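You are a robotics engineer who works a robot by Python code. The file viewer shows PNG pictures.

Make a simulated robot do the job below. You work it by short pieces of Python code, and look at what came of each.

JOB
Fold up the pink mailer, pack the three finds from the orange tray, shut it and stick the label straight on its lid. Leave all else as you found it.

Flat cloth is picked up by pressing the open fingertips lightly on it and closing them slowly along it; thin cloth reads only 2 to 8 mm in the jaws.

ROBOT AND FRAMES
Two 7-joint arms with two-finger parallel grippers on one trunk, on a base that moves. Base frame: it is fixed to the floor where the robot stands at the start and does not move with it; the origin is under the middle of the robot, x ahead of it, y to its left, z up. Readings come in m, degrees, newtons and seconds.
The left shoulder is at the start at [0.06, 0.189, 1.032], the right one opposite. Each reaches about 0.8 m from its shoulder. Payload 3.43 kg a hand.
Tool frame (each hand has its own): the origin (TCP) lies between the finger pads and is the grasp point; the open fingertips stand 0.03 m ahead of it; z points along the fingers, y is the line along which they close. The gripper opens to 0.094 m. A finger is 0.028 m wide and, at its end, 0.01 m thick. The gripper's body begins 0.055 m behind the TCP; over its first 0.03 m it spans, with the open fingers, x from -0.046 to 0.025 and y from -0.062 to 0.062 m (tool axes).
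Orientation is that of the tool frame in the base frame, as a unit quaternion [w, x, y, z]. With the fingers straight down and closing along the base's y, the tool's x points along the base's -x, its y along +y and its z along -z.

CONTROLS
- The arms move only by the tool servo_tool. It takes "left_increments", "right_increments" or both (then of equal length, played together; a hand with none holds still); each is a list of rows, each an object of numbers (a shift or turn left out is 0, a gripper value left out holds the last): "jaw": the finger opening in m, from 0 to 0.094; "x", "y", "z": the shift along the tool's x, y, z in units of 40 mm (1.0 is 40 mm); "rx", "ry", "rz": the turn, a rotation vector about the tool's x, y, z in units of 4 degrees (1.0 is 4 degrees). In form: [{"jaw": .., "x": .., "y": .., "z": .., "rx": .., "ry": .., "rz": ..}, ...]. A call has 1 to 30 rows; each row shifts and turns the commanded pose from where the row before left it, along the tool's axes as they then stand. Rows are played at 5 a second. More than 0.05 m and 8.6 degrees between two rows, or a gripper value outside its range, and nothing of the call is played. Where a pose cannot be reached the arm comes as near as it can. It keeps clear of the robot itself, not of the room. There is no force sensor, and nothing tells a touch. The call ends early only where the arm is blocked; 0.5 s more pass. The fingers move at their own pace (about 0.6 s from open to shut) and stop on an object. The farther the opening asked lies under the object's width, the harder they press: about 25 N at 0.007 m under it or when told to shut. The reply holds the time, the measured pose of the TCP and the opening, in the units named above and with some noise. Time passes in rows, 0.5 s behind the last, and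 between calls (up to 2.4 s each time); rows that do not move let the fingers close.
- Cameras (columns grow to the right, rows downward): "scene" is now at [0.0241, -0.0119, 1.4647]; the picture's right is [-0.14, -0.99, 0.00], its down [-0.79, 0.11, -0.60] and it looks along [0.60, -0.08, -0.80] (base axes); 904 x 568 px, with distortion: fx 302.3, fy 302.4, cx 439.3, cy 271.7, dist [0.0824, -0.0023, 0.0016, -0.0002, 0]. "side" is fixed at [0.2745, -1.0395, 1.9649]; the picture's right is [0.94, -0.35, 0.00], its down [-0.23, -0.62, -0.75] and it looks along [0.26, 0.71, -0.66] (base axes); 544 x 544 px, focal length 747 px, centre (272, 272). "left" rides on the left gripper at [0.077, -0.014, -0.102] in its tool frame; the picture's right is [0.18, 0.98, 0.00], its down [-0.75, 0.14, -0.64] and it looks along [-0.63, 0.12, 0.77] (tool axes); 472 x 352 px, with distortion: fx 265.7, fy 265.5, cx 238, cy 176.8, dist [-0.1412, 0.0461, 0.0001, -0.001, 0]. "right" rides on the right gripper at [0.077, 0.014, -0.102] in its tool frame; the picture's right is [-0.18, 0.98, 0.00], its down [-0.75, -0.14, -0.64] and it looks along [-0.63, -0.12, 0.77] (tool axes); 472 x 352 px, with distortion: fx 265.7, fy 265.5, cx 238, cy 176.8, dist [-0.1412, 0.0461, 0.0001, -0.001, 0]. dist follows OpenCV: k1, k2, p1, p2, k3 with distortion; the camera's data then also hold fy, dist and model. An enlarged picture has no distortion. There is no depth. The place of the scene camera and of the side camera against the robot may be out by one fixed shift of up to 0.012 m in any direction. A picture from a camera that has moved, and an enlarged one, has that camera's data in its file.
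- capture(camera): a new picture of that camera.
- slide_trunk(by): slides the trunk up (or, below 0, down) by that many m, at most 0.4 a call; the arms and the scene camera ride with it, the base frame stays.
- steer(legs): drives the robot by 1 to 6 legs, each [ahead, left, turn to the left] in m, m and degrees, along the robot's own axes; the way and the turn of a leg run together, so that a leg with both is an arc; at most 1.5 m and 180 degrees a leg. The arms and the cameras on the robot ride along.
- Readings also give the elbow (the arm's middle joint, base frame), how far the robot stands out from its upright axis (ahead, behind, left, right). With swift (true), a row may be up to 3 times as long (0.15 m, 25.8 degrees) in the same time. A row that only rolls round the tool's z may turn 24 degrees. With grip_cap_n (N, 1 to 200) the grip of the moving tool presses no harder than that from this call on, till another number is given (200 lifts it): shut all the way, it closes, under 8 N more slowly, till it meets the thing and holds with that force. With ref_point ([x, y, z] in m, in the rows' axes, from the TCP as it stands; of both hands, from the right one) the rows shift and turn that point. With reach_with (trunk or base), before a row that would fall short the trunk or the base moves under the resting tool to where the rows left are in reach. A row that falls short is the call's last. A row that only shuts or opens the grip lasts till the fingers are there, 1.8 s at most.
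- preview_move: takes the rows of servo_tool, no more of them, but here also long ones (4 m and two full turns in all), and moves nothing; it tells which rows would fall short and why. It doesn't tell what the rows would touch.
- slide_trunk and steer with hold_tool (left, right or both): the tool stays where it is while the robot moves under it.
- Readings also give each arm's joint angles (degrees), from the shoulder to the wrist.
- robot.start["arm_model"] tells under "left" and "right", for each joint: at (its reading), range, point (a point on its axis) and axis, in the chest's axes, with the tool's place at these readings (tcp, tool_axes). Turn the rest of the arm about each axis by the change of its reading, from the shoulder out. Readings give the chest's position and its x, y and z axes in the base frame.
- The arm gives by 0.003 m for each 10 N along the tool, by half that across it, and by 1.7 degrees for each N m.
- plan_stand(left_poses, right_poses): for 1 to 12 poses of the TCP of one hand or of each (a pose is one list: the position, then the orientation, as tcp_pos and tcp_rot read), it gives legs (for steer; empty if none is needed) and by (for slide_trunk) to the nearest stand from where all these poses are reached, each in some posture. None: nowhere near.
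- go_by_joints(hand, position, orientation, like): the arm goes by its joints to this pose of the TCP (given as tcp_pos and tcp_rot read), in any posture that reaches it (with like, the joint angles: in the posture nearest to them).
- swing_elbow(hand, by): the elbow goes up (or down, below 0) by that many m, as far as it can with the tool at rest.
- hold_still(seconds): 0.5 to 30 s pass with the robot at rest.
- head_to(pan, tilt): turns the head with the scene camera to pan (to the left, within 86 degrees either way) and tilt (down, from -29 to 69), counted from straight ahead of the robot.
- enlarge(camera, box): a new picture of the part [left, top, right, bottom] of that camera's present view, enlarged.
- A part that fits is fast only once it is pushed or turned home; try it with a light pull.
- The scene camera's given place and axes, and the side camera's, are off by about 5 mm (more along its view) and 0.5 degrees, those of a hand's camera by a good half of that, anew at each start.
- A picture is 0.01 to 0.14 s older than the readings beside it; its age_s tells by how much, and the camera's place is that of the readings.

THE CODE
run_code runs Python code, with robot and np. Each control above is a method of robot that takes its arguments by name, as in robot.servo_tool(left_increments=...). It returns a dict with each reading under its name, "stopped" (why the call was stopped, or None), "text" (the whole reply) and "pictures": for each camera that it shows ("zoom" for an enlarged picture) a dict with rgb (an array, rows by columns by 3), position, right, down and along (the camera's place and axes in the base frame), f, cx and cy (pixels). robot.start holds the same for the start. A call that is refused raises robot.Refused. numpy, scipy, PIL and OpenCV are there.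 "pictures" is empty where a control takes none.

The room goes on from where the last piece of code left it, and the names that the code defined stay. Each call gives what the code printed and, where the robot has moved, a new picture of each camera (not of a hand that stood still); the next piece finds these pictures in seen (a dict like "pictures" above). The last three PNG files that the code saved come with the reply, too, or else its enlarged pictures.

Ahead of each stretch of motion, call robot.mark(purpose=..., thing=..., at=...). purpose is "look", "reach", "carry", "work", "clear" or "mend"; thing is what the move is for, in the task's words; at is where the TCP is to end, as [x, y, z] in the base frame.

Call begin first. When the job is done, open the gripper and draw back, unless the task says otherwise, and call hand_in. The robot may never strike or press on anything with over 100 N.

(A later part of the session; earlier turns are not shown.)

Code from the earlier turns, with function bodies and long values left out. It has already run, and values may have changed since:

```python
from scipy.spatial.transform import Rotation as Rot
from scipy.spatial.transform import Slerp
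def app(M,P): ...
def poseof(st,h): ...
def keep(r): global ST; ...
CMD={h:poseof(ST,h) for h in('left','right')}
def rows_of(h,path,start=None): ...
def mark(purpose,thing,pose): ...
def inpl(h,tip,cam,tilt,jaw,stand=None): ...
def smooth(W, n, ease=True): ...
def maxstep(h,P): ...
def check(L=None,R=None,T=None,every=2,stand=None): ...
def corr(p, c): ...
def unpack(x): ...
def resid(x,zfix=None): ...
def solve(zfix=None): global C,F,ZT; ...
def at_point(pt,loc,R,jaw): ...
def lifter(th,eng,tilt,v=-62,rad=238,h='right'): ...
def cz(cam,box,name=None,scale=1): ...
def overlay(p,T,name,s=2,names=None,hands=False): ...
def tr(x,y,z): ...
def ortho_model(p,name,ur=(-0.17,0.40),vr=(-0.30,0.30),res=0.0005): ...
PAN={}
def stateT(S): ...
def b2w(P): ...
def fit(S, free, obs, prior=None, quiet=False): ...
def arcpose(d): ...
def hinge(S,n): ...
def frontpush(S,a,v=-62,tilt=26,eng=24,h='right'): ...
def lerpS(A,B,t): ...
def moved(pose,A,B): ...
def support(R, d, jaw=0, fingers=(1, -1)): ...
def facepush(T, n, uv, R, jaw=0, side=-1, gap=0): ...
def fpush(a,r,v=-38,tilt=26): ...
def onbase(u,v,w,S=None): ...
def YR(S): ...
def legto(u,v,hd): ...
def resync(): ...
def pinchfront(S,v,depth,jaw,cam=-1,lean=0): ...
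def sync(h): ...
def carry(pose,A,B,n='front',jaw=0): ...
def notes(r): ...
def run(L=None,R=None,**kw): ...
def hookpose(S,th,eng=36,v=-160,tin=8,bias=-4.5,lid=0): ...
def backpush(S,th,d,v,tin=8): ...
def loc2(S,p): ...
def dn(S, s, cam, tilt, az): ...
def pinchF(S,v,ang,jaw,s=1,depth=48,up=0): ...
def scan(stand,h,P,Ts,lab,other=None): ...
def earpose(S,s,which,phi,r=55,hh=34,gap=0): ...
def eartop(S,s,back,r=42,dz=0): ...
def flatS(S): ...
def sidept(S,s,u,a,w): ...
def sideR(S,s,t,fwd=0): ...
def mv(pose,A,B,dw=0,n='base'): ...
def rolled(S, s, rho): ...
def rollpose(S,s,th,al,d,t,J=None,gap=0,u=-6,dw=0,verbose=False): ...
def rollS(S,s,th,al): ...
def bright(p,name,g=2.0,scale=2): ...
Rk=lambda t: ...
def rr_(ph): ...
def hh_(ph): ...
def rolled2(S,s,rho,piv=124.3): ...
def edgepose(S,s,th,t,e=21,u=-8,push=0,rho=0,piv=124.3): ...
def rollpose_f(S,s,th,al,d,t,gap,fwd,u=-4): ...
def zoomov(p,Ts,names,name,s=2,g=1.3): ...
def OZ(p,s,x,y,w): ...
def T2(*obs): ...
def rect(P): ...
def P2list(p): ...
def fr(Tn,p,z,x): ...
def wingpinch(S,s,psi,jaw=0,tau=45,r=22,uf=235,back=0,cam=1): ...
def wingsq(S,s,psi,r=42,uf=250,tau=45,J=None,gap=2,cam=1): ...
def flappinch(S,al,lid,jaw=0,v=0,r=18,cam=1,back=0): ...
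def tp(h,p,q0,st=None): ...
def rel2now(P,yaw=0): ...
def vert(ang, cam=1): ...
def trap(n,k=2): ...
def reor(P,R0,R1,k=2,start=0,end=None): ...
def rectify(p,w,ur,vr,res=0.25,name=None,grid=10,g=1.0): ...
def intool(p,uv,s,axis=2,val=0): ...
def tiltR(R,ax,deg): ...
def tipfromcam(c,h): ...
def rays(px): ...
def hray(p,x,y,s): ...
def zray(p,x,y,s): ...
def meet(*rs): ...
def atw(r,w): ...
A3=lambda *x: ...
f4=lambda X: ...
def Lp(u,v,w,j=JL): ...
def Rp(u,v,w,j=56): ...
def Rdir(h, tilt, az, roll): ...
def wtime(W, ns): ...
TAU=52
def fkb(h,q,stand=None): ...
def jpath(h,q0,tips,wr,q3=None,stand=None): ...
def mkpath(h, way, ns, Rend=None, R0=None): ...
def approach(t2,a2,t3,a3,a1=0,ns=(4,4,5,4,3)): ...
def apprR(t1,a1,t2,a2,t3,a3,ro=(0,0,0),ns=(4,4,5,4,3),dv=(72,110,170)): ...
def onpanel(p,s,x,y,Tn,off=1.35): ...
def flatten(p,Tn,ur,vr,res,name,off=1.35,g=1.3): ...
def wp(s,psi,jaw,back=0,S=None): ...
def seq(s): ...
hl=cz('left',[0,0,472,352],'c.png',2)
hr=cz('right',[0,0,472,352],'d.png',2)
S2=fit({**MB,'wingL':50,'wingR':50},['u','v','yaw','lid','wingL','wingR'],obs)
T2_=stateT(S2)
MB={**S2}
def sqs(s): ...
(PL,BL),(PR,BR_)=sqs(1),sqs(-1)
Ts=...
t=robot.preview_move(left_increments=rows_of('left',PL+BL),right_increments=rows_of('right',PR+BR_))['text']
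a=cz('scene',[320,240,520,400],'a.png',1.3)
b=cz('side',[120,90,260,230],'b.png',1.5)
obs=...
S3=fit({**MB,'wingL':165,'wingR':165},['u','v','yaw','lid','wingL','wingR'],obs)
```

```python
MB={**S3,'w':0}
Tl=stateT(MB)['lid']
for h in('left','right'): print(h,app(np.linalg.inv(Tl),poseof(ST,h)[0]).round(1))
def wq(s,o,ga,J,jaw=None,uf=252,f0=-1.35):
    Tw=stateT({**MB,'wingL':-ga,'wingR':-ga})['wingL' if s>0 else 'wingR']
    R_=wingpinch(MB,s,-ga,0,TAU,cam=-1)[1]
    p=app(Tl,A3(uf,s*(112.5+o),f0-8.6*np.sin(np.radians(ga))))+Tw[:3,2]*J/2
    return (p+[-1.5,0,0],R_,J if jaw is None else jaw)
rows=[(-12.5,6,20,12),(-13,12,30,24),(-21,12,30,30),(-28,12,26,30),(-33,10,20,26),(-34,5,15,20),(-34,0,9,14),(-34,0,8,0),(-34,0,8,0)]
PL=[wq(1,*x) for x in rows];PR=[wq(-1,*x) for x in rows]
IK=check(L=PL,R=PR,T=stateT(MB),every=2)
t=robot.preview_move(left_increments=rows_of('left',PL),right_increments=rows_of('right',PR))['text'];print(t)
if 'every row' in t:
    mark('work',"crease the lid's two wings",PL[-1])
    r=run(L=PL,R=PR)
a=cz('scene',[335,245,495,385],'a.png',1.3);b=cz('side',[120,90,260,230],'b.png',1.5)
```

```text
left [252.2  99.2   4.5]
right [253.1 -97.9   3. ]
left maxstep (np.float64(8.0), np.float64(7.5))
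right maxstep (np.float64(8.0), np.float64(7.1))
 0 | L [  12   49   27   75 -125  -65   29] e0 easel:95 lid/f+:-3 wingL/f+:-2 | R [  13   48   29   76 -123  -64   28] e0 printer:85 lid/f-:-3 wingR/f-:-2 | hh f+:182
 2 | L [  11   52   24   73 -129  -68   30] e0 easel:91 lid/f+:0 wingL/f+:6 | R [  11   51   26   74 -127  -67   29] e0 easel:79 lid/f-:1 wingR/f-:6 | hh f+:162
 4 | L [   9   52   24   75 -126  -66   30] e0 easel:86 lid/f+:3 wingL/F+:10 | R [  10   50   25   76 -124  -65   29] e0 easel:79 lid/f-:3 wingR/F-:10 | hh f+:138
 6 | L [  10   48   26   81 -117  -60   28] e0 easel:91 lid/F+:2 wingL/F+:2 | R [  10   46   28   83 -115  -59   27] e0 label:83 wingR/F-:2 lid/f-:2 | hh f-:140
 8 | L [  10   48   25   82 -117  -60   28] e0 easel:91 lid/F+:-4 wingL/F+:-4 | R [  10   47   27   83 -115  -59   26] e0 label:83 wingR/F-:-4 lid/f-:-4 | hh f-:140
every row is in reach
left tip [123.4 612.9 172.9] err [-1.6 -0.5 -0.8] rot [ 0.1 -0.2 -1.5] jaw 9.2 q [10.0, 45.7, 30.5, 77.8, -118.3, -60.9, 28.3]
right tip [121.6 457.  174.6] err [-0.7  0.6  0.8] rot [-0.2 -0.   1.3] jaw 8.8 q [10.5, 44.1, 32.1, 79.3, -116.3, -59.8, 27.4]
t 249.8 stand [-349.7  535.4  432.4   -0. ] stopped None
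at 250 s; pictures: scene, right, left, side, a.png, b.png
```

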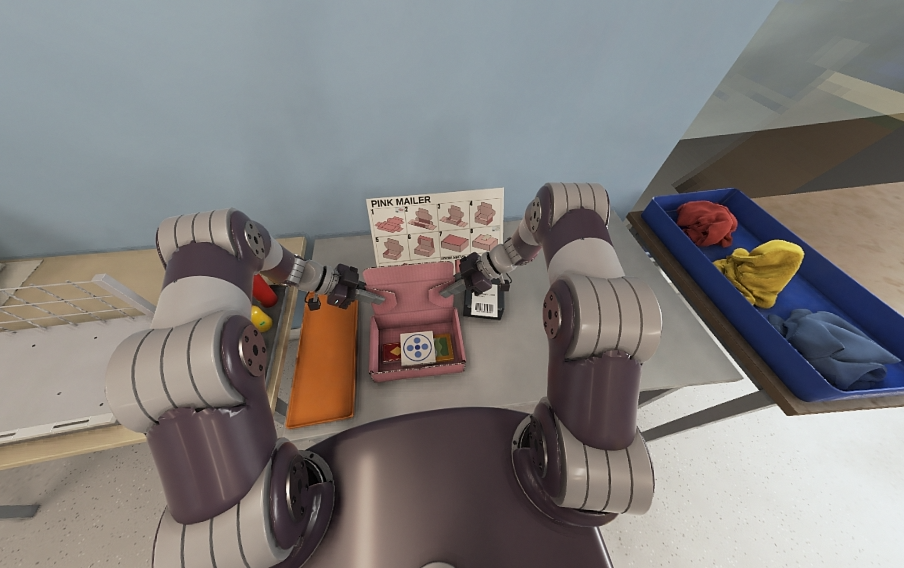

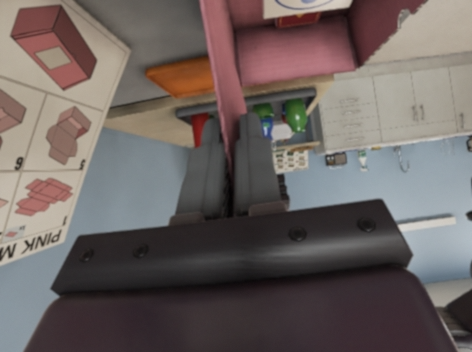

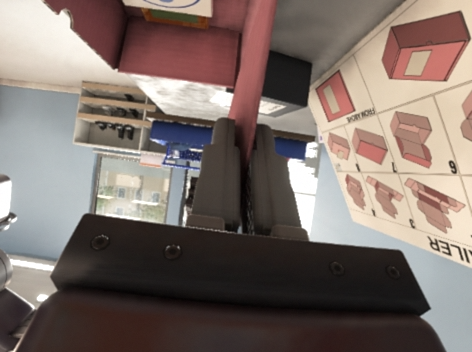

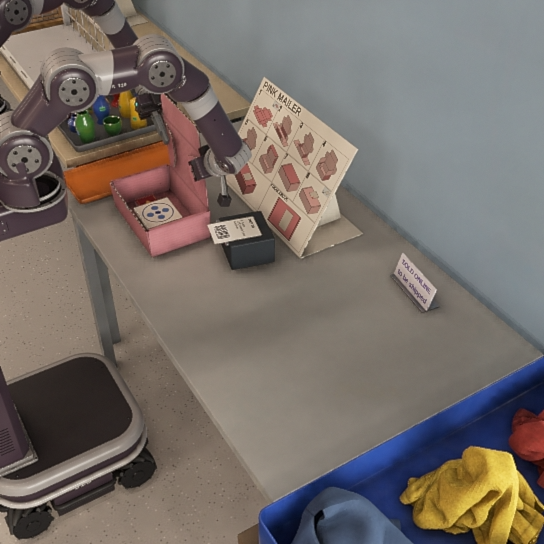

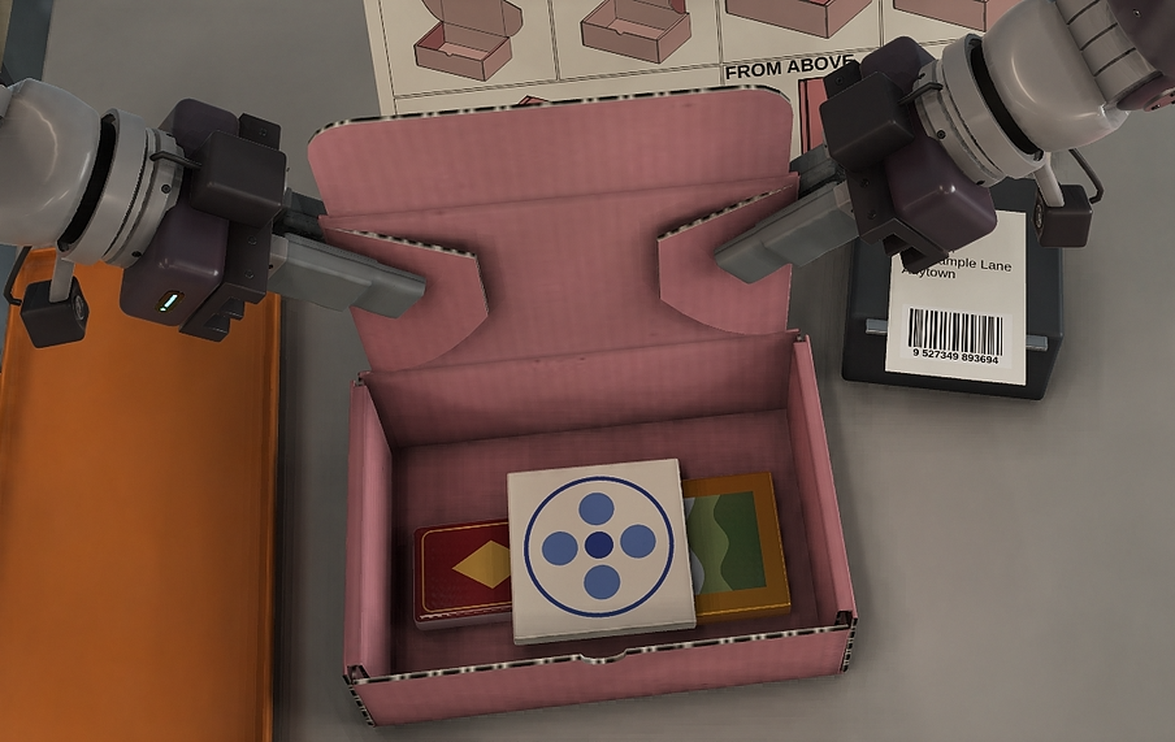

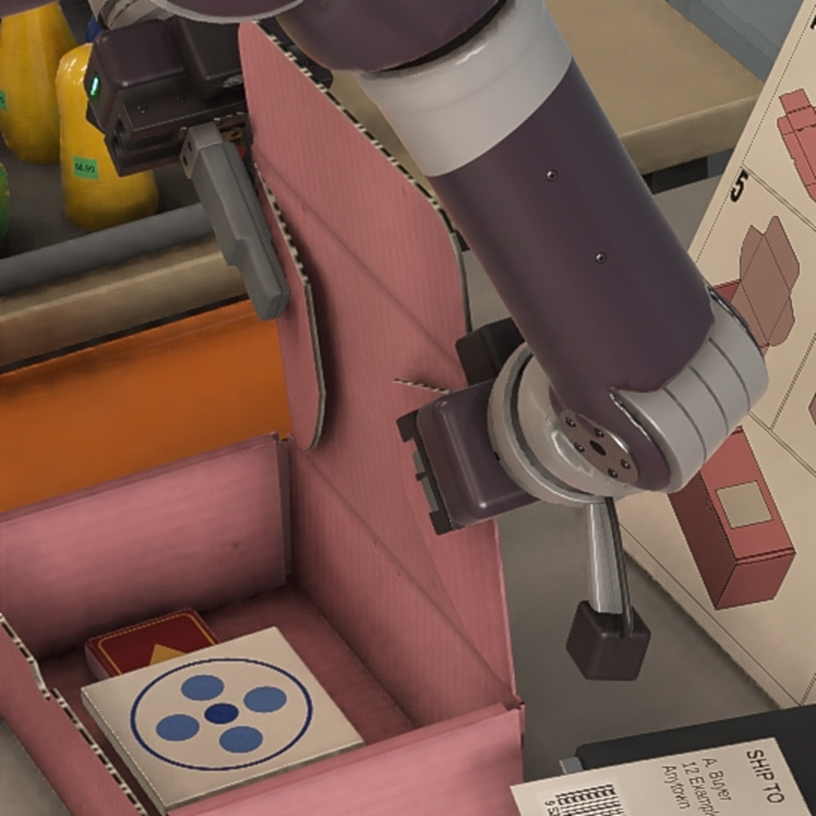

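```python
def flapside(S,s,al,lid,jaw=0,d=45,depth=15,th=0,tau=90):
    Tn=stateT({**S,'flap':al,'lid':lid})['flap']
    c,sn=np.cos(np.radians(tau)),np.sin(np.radians(tau))
    p,R_=fr(Tn,[311+d,s*(107-depth),0],[-c,-s*sn,0],[-sn,s*c,0])
    ax=Tn[:3,:3]@np.array([0,-1,0.])
    return (p,Rot.from_rotvec(np.radians(th)*ax).as_matrix()@R_,jaw)
MW={**MB,'wingL':88,'wingR':88}
out=[(-34,0,10,10),(-31,0,20,16),(-22,0,32,27),(-8,0,40,37),(8,0,43,43),(28,0,43,43)]
OL=[wq(1,*x,f0=-2.3) for x in out];OR=[wq(-1,*x,f0=-2.3) for x in out]
preF=flapside(MW,-1,0,MW['lid'],30,depth=-14)
R1=wtime([OR[-1],((OR[-1][0]+preF[0])/2+[0,-14,0],Slerp([0,1],Rot.from_matrix([OR[-1][1],preF[1]]))(0.55).as_matrix(),36),preF],[3,3])
pin=[flapside(MW,-1,0,MW['lid'],j,depth=dp) for j,dp in((24,2),(14,15),(0,15))]
tt=trap(22,2); sweep=[flapside(MW,-1,100*x,MW['lid']+(71-MW['lid'])*x,0) for x in tt]
PR=OR+R1+pin+sweep
Ts=[stateT({**MW,'wingL':w_,'wingR':w_}) for w_ in(172,155,130,105,88,88)]+[stateT(MW)]*9+[stateT({**MW,'flap':100*x,'lid':MW['lid']+(71-MW['lid'])*x}) for x in tt]
IK=check(L=OL,R=PR,T=Ts,every=2)
print(robot.preview_move(right_increments=rows_of('right',OR+R1+pin+sweep[1::2]))['text'])
```

```text
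left maxstep (np.float64(20.0), np.float64(0.0))
right maxstep (np.float64(20.0), np.float64(8.4))
 0 | L [  10   46   30   78 -117  -60   28] e0 easel:91 wingL/F+:1 lid/F+:1 | R [  10   44   32   80 -115  -59   27] e0 label:83 wingR/F-:1 lid/f-:1 | hh f-:140
 2 | L [  12   45   30   81 -118  -60   26] e0 easel:104 wingL/F+:-2 lid/f+:-2 | R [  12   44   32   82 -116  -59   25] e0 label:84 lid/f-:-2 wingR/f-:-2 | hh f-:164
 4 | L [  16   46   28   82 -121  -62   25] e0 wares:117 wingL/f-:-0 lid/f+:1 | R [  17   44   30   83 -119  -61   24] e0 printer:82 wingR/f+:-0 lid/f-:1 | hh f+:224
 6 | L [  19   48   26   81 -124  -63   26] e0 wares:101 wingL/f-:18 lid/f+:20 | R [  22   49   27   80 -121  -70   24] e0 printer:88 wingR/f+:23 lid/f-:25 | hh f+:269
 8 | L [  19   49   25   82 -124  -63   25] e0 wares:101 wingL/f-:18 lid/f+:20 | R [  24   54   24   76 -118  -84   23] e0 printer:83 lid/f-:30 wingR/f-:32 | hh f+:278
10 | L [  19   49   24   83 -123  -63   25] e0 wares:101 wingL/f-:18 lid/f+:20 | R [  24   57   23   74 -113  -94   23] e0 printer:88 flap/f-:27 lid/f-:29 | hh f+:273
12 | L [  19   50   23   84 -123  -63   25] e0 wares:101 wingL/f-:18 lid/f+:20 | R [  20   58   23   75 -108  -98   22] e0 label:90 flap/f+:12 lid/f+:33 | hh f+:250
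14 | L [  19   50   21   85 -123  -63   25] e0 wares:101 wingL/f-:18 lid/f+:20 | R [  19   57   23   77 -106  -97   22] e0 label:90 flap/f-:-0 lid/f+:31 | hh f+:237
16 | L [  19   51   20   85 -123  -63   25] e0 wares:101 wingL/f-:18 lid/f+:21 | R [  19   55   25   80 -107  -96   11] e0 label:86 flap/f+:-0 lid/f+:31 | hh f-:237
18 | L [  19   51   19   86 -123  -63   24] e0 wares:101 wingL/f-:19 lid/f+:28 | R [  21   51   30   84 -109  -95  -11] e0 label:80 flap/f+:-0 lid/f+:31 | hh f-:234
20 | L [  19   52   18   87 -123  -62   24] e0 wares:101 wingL/f-:19 lid/f-:22 | R [  22   50   34   86 -111  -94  -33] e0 label:77 flap/f+:-0 lid/f+:31 | hh f-:232
22 | L [  19   52   17   88 -123  -62   24] e0 wares:101 wingL/f-:20 lid/f-:20 | R [  24   49   39   87 -113  -92  -55] e0 label:77 flap/f-:-0 lid/f+:31 | hh f-:232
24 | L [  19   53   16   88 -123  -62   24] e0 wares:101 wingL/f-:22 lid/f-:22 | R [  25   51   42   86 -114  -91  -75] e0 label:81 flap/f+:-0 wingR/F+:28 | hh f-:233
26 | L [  19   53   15   89 -123  -62   24] e0 wares:101 wingL/f-:31 lid/f-:31 | R [  27   53   46   82 -116  -89  -95] e0 label:85 flap/f+:-0 wingR/F+:23 | hh f-:235
28 | L [  19   54   14   89 -123  -62   24] e0 wares:101 wingL/f-:41 lid/f-:41 | R [  27   56   49   77 -116  -89 -113] e0 label:74 flap/f+:-0 wingR/F+:18 | hh f-:239
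30 | L [  19   54   13   90 -123  -62   24] e0 wares:101 lid/f-:50 wingL/f-:50 | R [  28   60   54   70 -117  -89 -129] e0 label:64 flap/f-:-0 wingR/F+:12 | hh f-:243
32 | L [  19   55   12   91 -123  -62   23] e0 wares:101 lid/f-:58 wingL/f-:58 | R [  28   62   61   57 -117  -90 -144] e0 label:56 flap/f-:-0 wingR/F+:7 | hh f-:248
34 | L [  19   55   12   91 -123  -62   23] e0 wares:101 lid/f-:66 wingL/f-:66 | R [  28   64   73   37 -117  -93 -155] e0 table:48 flap/f+:-0 spR/F+:2 | hh f-:252
36 | L [  19   55   11   92 -123  -62   23] e0 wares:101 wingL/f-:70 lid/f-:70 | R [  28   66   83   18 -116  -96 -157] e0 table:40 outR/F+:-5 spR/F+:-5 | hh f-:254
every row is in reach
at 250 s; pictures: scene, side
```

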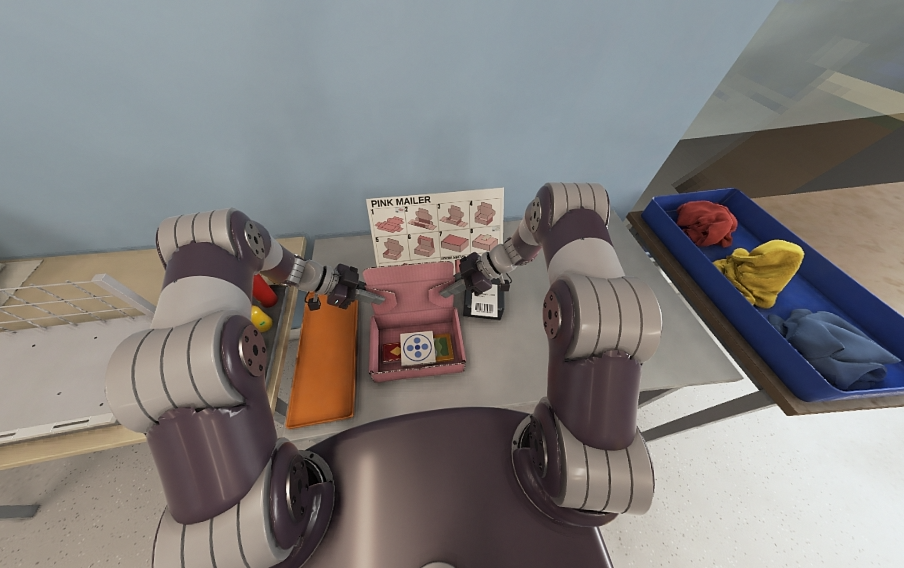

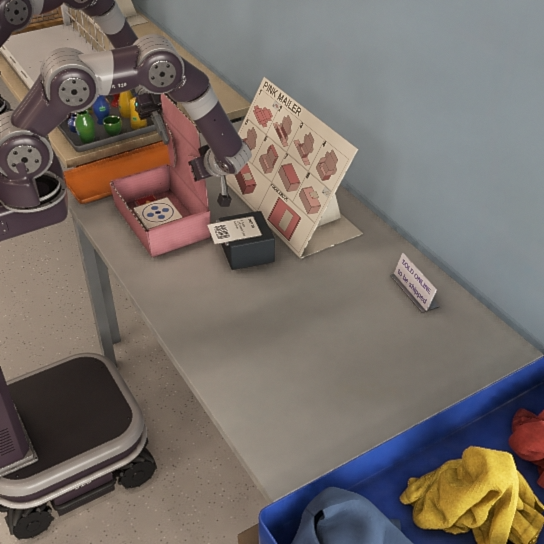

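```python
def sideR2(az,down,cam):
    # tool pointing along azimuth az (from +u), nose down by 'down', closing vertically; cam=+1: camera to the tool's left
    a_=np.radians(az);d_=np.radians(down)
    z=np.array([np.cos(a_)*np.cos(d_),np.sin(a_)*np.cos(d_),-np.sin(d_)]);x=cam*np.array([-np.sin(a_),np.cos(a_),0])
    return np.stack([x,np.cross(z,x),z],1)
poses={'flap0':('right',flapside(MW,-1,0,3,0),[19,57,23,77,-106,-97,22]),
 'flapE':('right',flapside(MW,-1,100,68.5,0),[28,64,73,37,-117,-93,-155]),
 'labPick':('right',(A3(92,312,83),sideR2(75,0,1),0),[28,64,60,37,-117,-93,-65]),
 'labPick-':('right',(A3(92,312,83),sideR2(75,0,-1),0),[28,64,60,37,-117,-93,115]),
 'labPlace':('right',(A3(5,487,93),sideR2(90,11,1),0),[28,64,60,37,-117,-93,-65]),
 'Lpress':('left',(A3(0,545,82),Rdir('left',45,-90,0),0),[19,55,30,70,-123,-62,23]),
 'Lpress2':('left',(A3(45,508,82),Rdir('left',45,-90,0),0),[19,55,30,70,-123,-62,23])}
for W_ in(432,380,340,300,260):
    print(W_)
    for k,(h,p,q0) in poses.items(): print('  ',k,tp(h,p,q0,(-350,535.4,W_)))
```

```text
432
   flap0 ([19, 58, 22, 78, -106, -97, 21], 0.0, [-10.0, 252.0, 513.0], [120.0, 208.0, 278.0])
   flapE ([28, 64, 85, 17, -116, -96, -154], 0.0, [-118.0, 257.0, 350.0], [-29.0, 210.0, 96.0])
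   labPick ([39, 96, 15, 50, -113, -98, 108], 0.0, [-63.0, 161.0, 327.0], [31.0, 85.0, 83.0])
   labPick- ([57, 96, -4, 141, -74, -68, 165], 313.9, [-121.0, 81.0, 375.0], [-226.0, 246.0, 185.0])
   labPlace ([17, 66, 44, 72, -107, -79, 88], 0.0, [-21.0, 264.0, 409.0], [5.0, 256.0, 138.0])
   Lpress ([-3, 39, 52, 90, -87, -45, -1], 0.0, [-33.0, 713.0, 519.0], [-0.0, 711.0, 248.0])
   Lpress2 ([-8, 45, 45, 83, -89, -44, 10], 0.0, [-23.0, 684.0, 512.0], [45.0, 674.0, 248.0])
380
   flap0 ([19, 49, 21, 83, -106, -98, 24], 0.0, [-24.0, 256.0, 504.0], [120.0, 208.0, 278.0])
   flapE ([28, 46, 90, 30, -116, -96, -155], 0.0, [-114.0, 255.0, 351.0], [-29.0, 210.0, 96.0])
   labPick ([39, 82, 23, 59, -113, -97, 106], 0.0, [-56.0, 156.0, 331.0], [31.0, 85.0, 83.0])
   labPick- ([57, 90, 5, 141, -77, -72, 165], 312.2, [-120.0, 83.0, 334.0], [-230.0, 254.0, 152.0])
   labPlace ([17, 55, 46, 80, -107, -79, 89], 0.0, [-24.0, 265.0, 409.0], [5.0, 256.0, 138.0])
   Lpress ([-3, 30, 49, 98, -91, -45, 5], 0.0, [-50.0, 713.0, 516.0], [-0.0, 711.0, 248.0])
   Lpress2 ([-8, 36, 43, 91, -92, -44, 15], 0.0, [-39.0, 687.0, 507.0], [45.0, 674.0, 248.0])
340
   flap0 ([19, 44, 20, 86, -105, -99, 28], 0.0, [-37.0, 261.0, 494.0], [120.0, 208.0, 278.0])
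   flapE ([28, 35, 90, 42, -116, -96, -155], 0.0, [-113.0, 254.0, 352.0], [-29.0, 210.0, 96.0])
   labPick ([39, 72, 26, 65, -113, -97, 106], 0.0, [-56.0, 155.0, 332.0], [31.0, 85.0, 83.0])
   labPick- ([61, 87, 8, 141, -83, -71, 165], 310.7, [-140.0, 72.0, 299.0], [-239.0, 253.0, 121.0])
   labPlace ([17, 46, 47, 86, -107, -79, 91], 0.0, [-32.0, 267.0, 408.0], [5.0, 256.0, 138.0])
   Lpress ([-3, 23, 45, 104, -95, -45, 10], 0.0, [-68.0, 714.0, 512.0], [-0.0, 711.0, 248.0])
   Lpress2 ([-8, 30, 40, 96, -96, -45, 20], 0.0, [-54.0, 689.0, 502.0], [45.0, 674.0, 248.0])
300
   flap0 ([19, 39, 18, 88, -105, -100, 32], 0.0, [-52.0, 266.0, 481.0], [120.0, 208.0, 278.0])
   flapE ([28, 24, 89, 53, -116, -96, -154], 0.0, [-116.0, 256.0, 350.0], [-29.0, 210.0, 96.0])
   labPick ([39, 64, 28, 70, -113, -97, 106], 0.0, [-58.0, 158.0, 330.0], [31.0, 85.0, 83.0])
   labPick- ([58, 82, 15, 141, -83, -77, 165], 314.1, [-127.0, 83.0, 269.0], [-239.0, 263.0, 97.0])
   labPlace ([17, 38, 47, 92, -108, -80, 93], 0.0, [-43.0, 271.0, 406.0], [5.0, 256.0, 138.0])
   Lpress ([-3, 18, 40, 110, -99, -46, 16], 0.0, [-89.0, 715.0, 506.0], [0.0, 711.0, 248.0])
   Lpress2 ([-8, 24, 36, 101, -100, -45, 26], 0.0, [-73.0, 692.0, 493.0], [45.0, 674.0, 248.0])
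260
   flap0 ([19, 35, 16, 90, -104, -101, 37], 0.0, [-68.0, 271.0, 465.0], [120.0, 208.0, 278.0])
   flapE ([28, 14, 88, 62, -116, -97, -152], 0.0, [-125.0, 260.0, 346.0], [-29.0, 210.0, 96.0])
   labPick ([39, 56, 29, 75, -113, -98, 108], 0.0, [-64.0, 162.0, 327.0], [31.0, 85.0, 83.0])
   labPick- ([46, 77, 24, 141, -79, -91, 165], 317.8, [-80.0, 127.0, 233.0], [-234.0, 288.0, 74.0])
   labPlace ([17, 31, 45, 98, -108, -81, 96], 0.0, [-58.0, 275.0, 402.0], [5.0, 256.0, 138.0])
   Lpress ([-3, 14, 33, 116, -104, -47, 24], 0.0, [-112.0, 716.0, 497.0], [0.0, 711.0, 248.0])
   Lpress2 ([-8, 20, 31, 105, -105, -46, 33], 0.0, [-93.0, 695.0, 482.0], [45.0, 674.0, 248.0])
at 250 s; pictures: none, as the robot has not moved
```

```python
Lw=(A3(20,700,175),wingpinch(MW,1,0,0,TAU,cam=-1)[1],0)
L1=wtime([OL[-1],(OL[-1][0]+[-25,22,2],OL[-1][1],25),Lw],[2,4])
mark('clear',"the lid's two wings",OL[-1])
PL=OL+L1;PR=OR+R1
t=robot.preview_move(left_increments=rows_of('left',PL),right_increments=rows_of('right',PR))['text'];print(t)
r=run(L=PL[:6],R=PR[:6])
mark('reach',"the lid's front flap",pin[-1])
r=run(L=PL[6:],R=PR[6:])
a=cz('scene',[335,245,495,385],'a.png',1.3);hr=cz('right',[0,0,472,352],'d.png',2);hl=cz('left',[0,0,472,352],'c.png',2)
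```

```text
every row is in reach
left tip [108.  676.1 174.3] err [-1.4  0.5  0.7] rot [-0.1 -0.1 -0.3] jaw 42.2 q [18.9, 45.8, 30.3, 78.4, -124.2, -63.8, 26.0]
right tip [102.4 395.2 173.5] err [-2.4  0.5 -0.1] rot [0.  0.1 0.3] jaw 42.8 q [19.4, 43.8, 32.0, 80.3, -122.4, -62.4, 25.1]
t 251.5 stand [-349.6  534.9  432.6   -0. ] stopped None
left tip [ 19.  700.5 173.6] err [-1.   0.5 -1.4] rot [ 0.2 -0.2  0.1] jaw 0.1 q [27.4, 35.0, 38.5, 93.0, -125.6, -59.0, 13.0]
right tip [122.5 414.9 279.1] err [-2.4  1.   1.4] rot [-0.4  0.1  0.1] jaw 29.4 q [22.2, 55.7, 27.0, 71.1, -109.4, -98.9, 24.0]
t 253.2 stand [-349.9  535.1  432.6   -0. ] stopped None
at 253 s; pictures: scene, right, left, side, a.png, d.png, c.png
```

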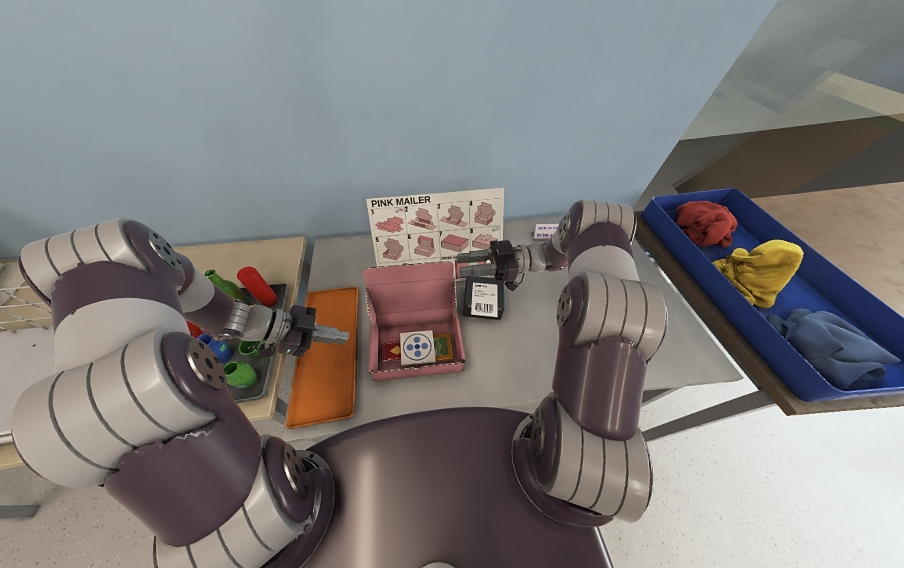

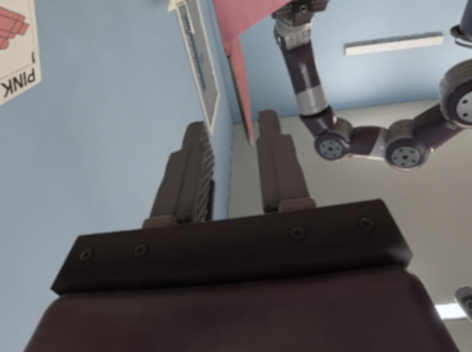

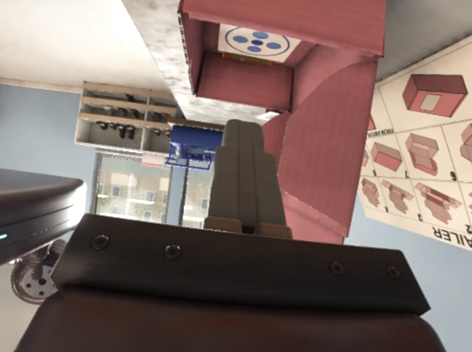

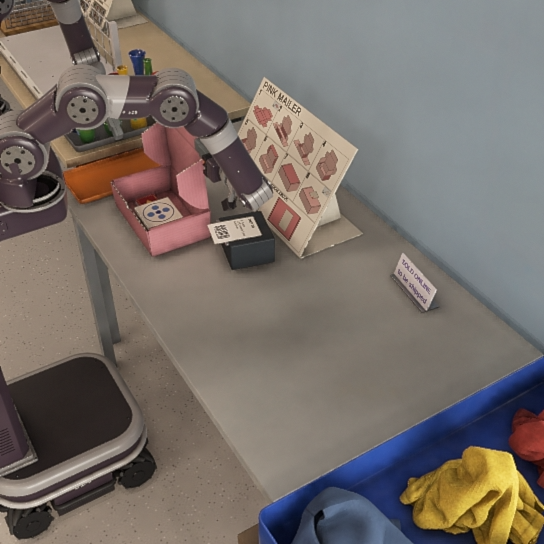

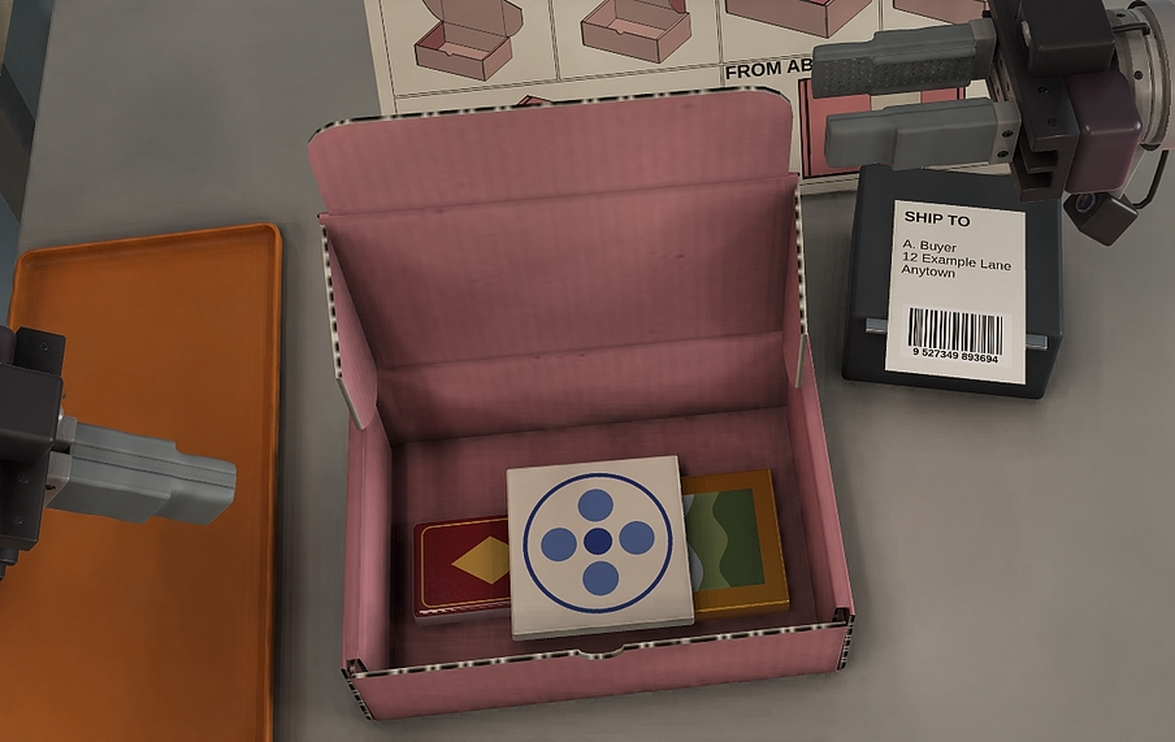

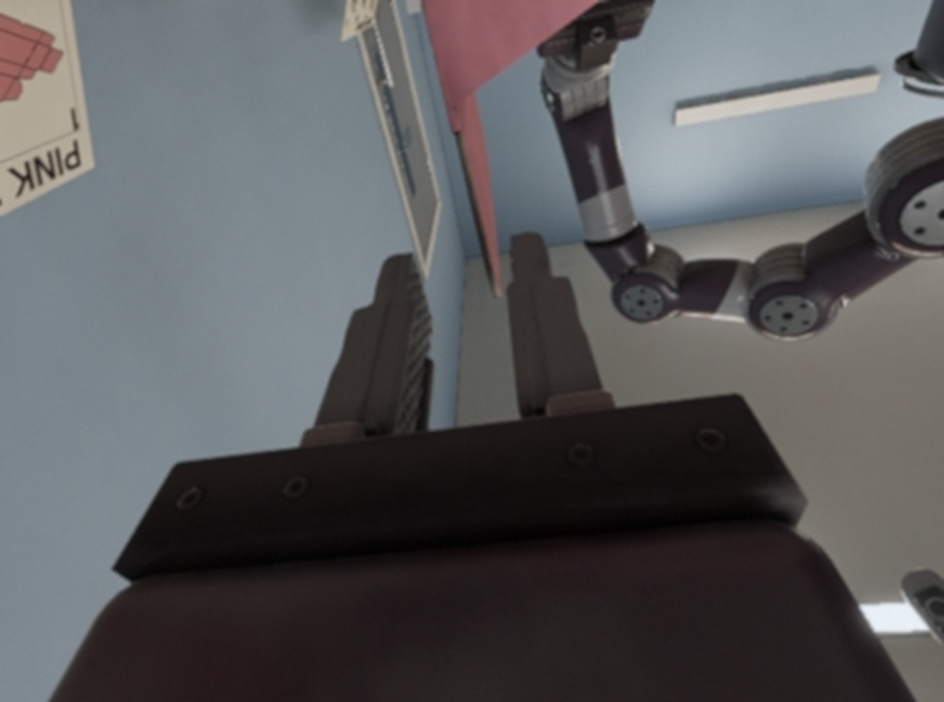

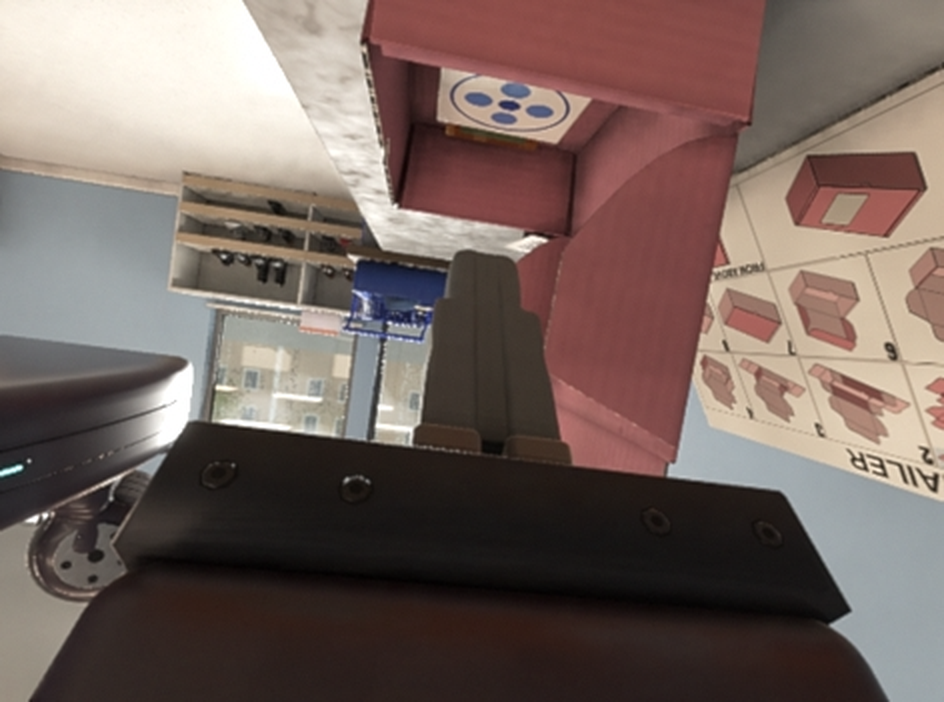

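```python
b=cz('side',[100,110,260,270],None)
obs=[(a,1.3,[('wingL',280,181,339,377),('wingL',224,181,360,430),('wingR',280,-181,804,334),('wingR',224,-181,798,387),('lid',311,112.5,319,216),('lid',311,-112.5,797,175),('base',-79.5,123,369,719),('base',-79.5,-123,843,668),('flap',381,91,334,122),('flap',381,-91,757,87),('front',-157,121,350,677),('front',-157,-121,846,623)]),
     (hl,2,[('wingL',224,181,569,240),('wingL',280,181,550,376),('lid',311,112.5,673,462),('lid',156.5,112.5,738,133)]),
     (hr,2,[('lid',311,-112.5,456,131),('flap',376,-102,498,293)])]
S4=fit({**MW,'flap':0},['u','v','w','yaw','lid','wingL','wingR','flap','front'],obs)
T4=stateT(S4)
overlay(hl,T4,'c.png',2,['lid','wingL','front','back']);overlay(b,T4,'b.png',2,['lid','wingL','wingR','front','outR','flap']);overlay(hr,T4,'d.png',2,['lid','wingR','flap'])
zLab=cz('scene',[458,272,512,324],None); zLab2=cz('side',[200,205,280,270],None)
```

```text
{'u': 48.2, 'v': 536.6, 'yaw': -1.8, 'pitch': 0.0, 'back': 88.0, 'w': 1.1, 'lid': 4.3, 'front': 84.3, 'outR': 90.0, 'earFR': 90.0, 'earFL': 90.0, 'earBR': 90.0, 'wingR': 92.7, 'earBL': 89.0, 'wingL': 93.4, 'spR': 90.0, 'inR': 90.0, 'outL': 90.0, 'spL': 90.0, 'inL': 90.0, 'flap': -0.1} 
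 res [ -2  -1  -1  -1   0   0   0   1  -1   0   0   1   1  -5  -5  -3   3   2  -1   3  -3  -2   0   2  -4   5  -7 -10   2  -6  -3  -6  -1   3  -3   7]
at 253 s; pictures: c.png, b.png, d.png
```

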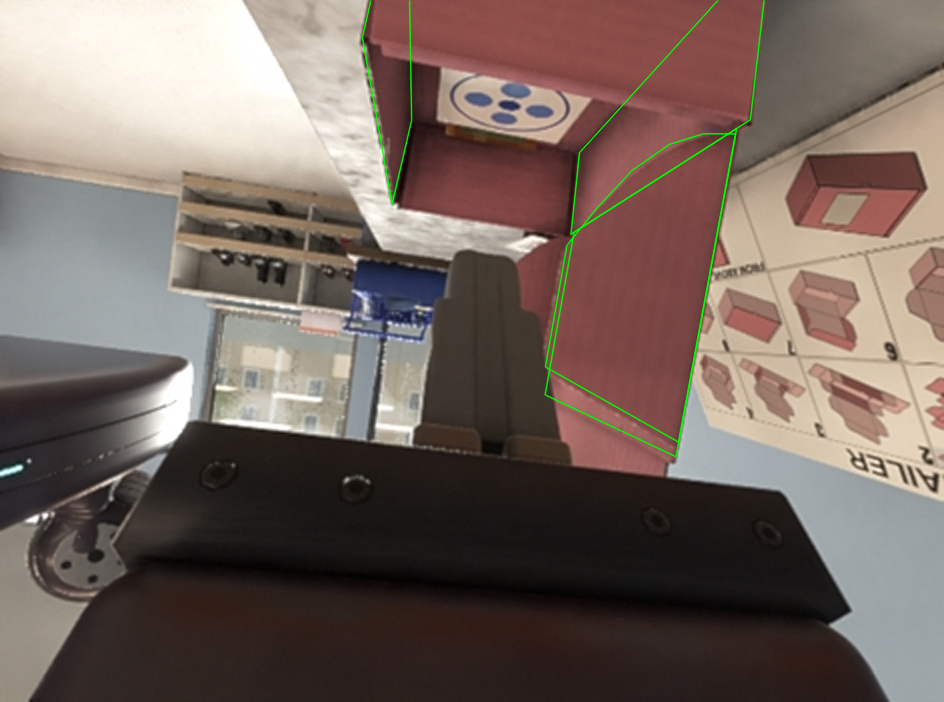

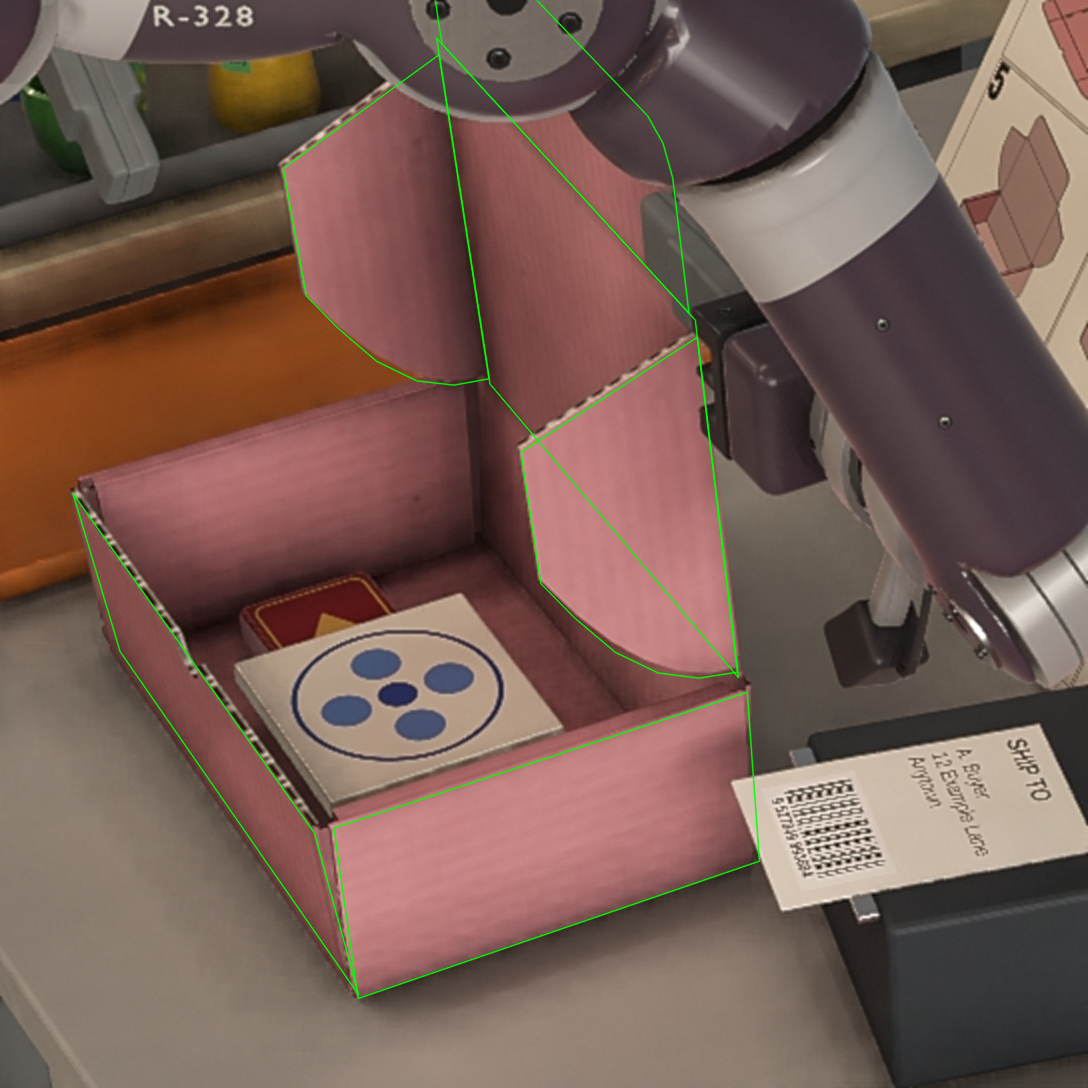

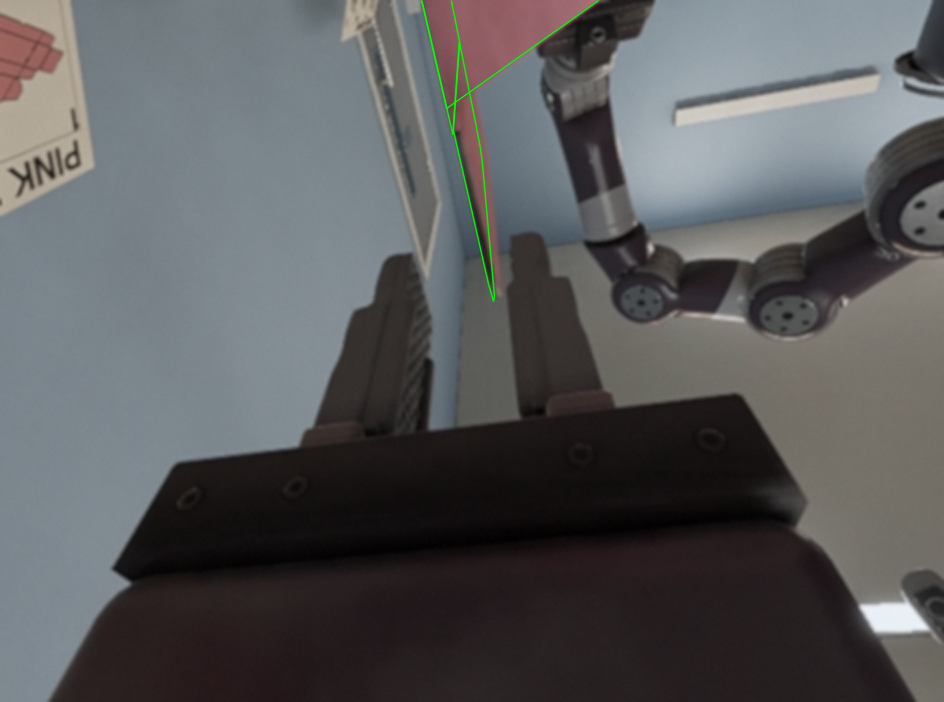

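```python
MW={**S4,'u':47.4,'w':1.0,'front':85.5,'lid':4.2,'flap':0,'wingL':93,'wingR':93}
DF=45
pin=[flapside(MW,-1,0,MW['lid'],j,d=DF,depth=dp) for j,dp in((26,0),(16,13),(8,15),(0,15))]
tt=trap(22,2); sweep=[flapside(MW,-1,100*x,MW['lid']+(62-MW['lid'])*x,0,d=DF) for x in tt]
Ts=[stateT(MW)]*4+[stateT({**MW,'flap':100*x,'lid':MW['lid']+(62-MW['lid'])*x}) for x in tt]
IK=check(R=pin+sweep,T=Ts,every=4)
t=robot.preview_move(right_increments=rows_of('right',pin+sweep+[flapside(MW,-1,100,68.5,0,d=DF,th=6)]))['text'];print(t)
if 'every row' in t:
    mark('reach',"the lid's front flap",pin[-1])
    r=run(R=pin)
    if ST['right_opening']<0.006:
        mark('work',"fold the flap and lower the lid",sweep[-1])
        r=run(R=sweep)
a=cz('scene',[345,290,505,400],'a.png',1.3);hr=cz('right',[0,0,472,352],'d.png',2);hl=cz('left',[0,0,472,352],'c.png',2)
```

```text
right maxstep (np.float64(15.0), np.float64(7.9))
 0 | L wingL/f+:56 outL/f-:96 | R [  21   54   29   74 -108  -98   20] e0 label:90 flap/f+:13 lid/f+:34 | hh f+:282
 4 | L wingL/f+:55 outL/f-:96 | R [  19   53   29   76 -106  -96   16] e0 label:89 flap/f-:-0 lid/f+:31 | hh f+:271
 8 | L wingL/f+:47 lid/f+:87 | R [  22   47   37   82 -109  -94  -21] e0 label:79 flap/f+:-0 lid/f+:31 | hh f+:258
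12 | L wingL/f+:46 lid/f+:65 | R [  24   46   45   83 -112  -92  -60] e0 label:81 flap/f-:-0 wingR/F+:31 | hh f+:249
16 | L wingL/f+:43 lid/f+:46 | R [  26   50   52   78 -115  -90  -97] e0 label:84 flap/f-:-0 wingR/F+:21 | hh f-:246
20 | L lid/f-:42 wingL/f+:43 | R [  27   55   60   65 -116  -90 -129] e0 label:64 flap/f+:-0 wingR/F+:11 | hh f-:247
24 | L lid/f-:50 wingL/f-:52 | R [  27   58   77   38 -115  -93 -150] e0 label:52 flap/f-:-0 wingR/f+:3 | hh f-:253
25 | L lid/f-:52 wingL/f-:53 | R [  27   58   81   31 -115  -94 -151] e0 label:50 flap/f-:-0 wingR/f+:2 | hh f-:253
every row is in reach
left tip [ 19.2 700.  173.6] err [-0.8  0.  -1.4] rot [-0.  -0.1 -0. ] jaw 0.1 q [27.3, 35.1, 38.4, 92.9, -125.7, -59.1, 13.1]
right tip [118.  443.4 279.8] err [-1.   1.1  1.2] rot [-0.2  0.1 -0.2] jaw 1.7 q [19.1, 52.4, 29.8, 75.3, -106.0, -96.4, 19.4]
t 254.4 stand [-349.7  534.8  432.6   -0. ] stopped None
left tip [ 21.2 700.3 173.2] err [ 1.2  0.3 -1.8] rot [-0.  -0.1 -0. ] jaw 0.1 q [27.3, 35.2, 38.4, 92.8, -125.7, -59.1, 13.2]
right tip [-24.1 445.8 112.9] err [-1.7 -0.9 -1.3] rot [0.1 0.3 0.1] jaw 1.7 q [27.6, 62.7, 63.5, 51.9, -115.9, -90.9, -158.1]
t 259.1 stand [-350.   534.9  432.6   -0. ] stopped None
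at 259 s; pictures: scene, right, side, a.png, d.png, c.png
```

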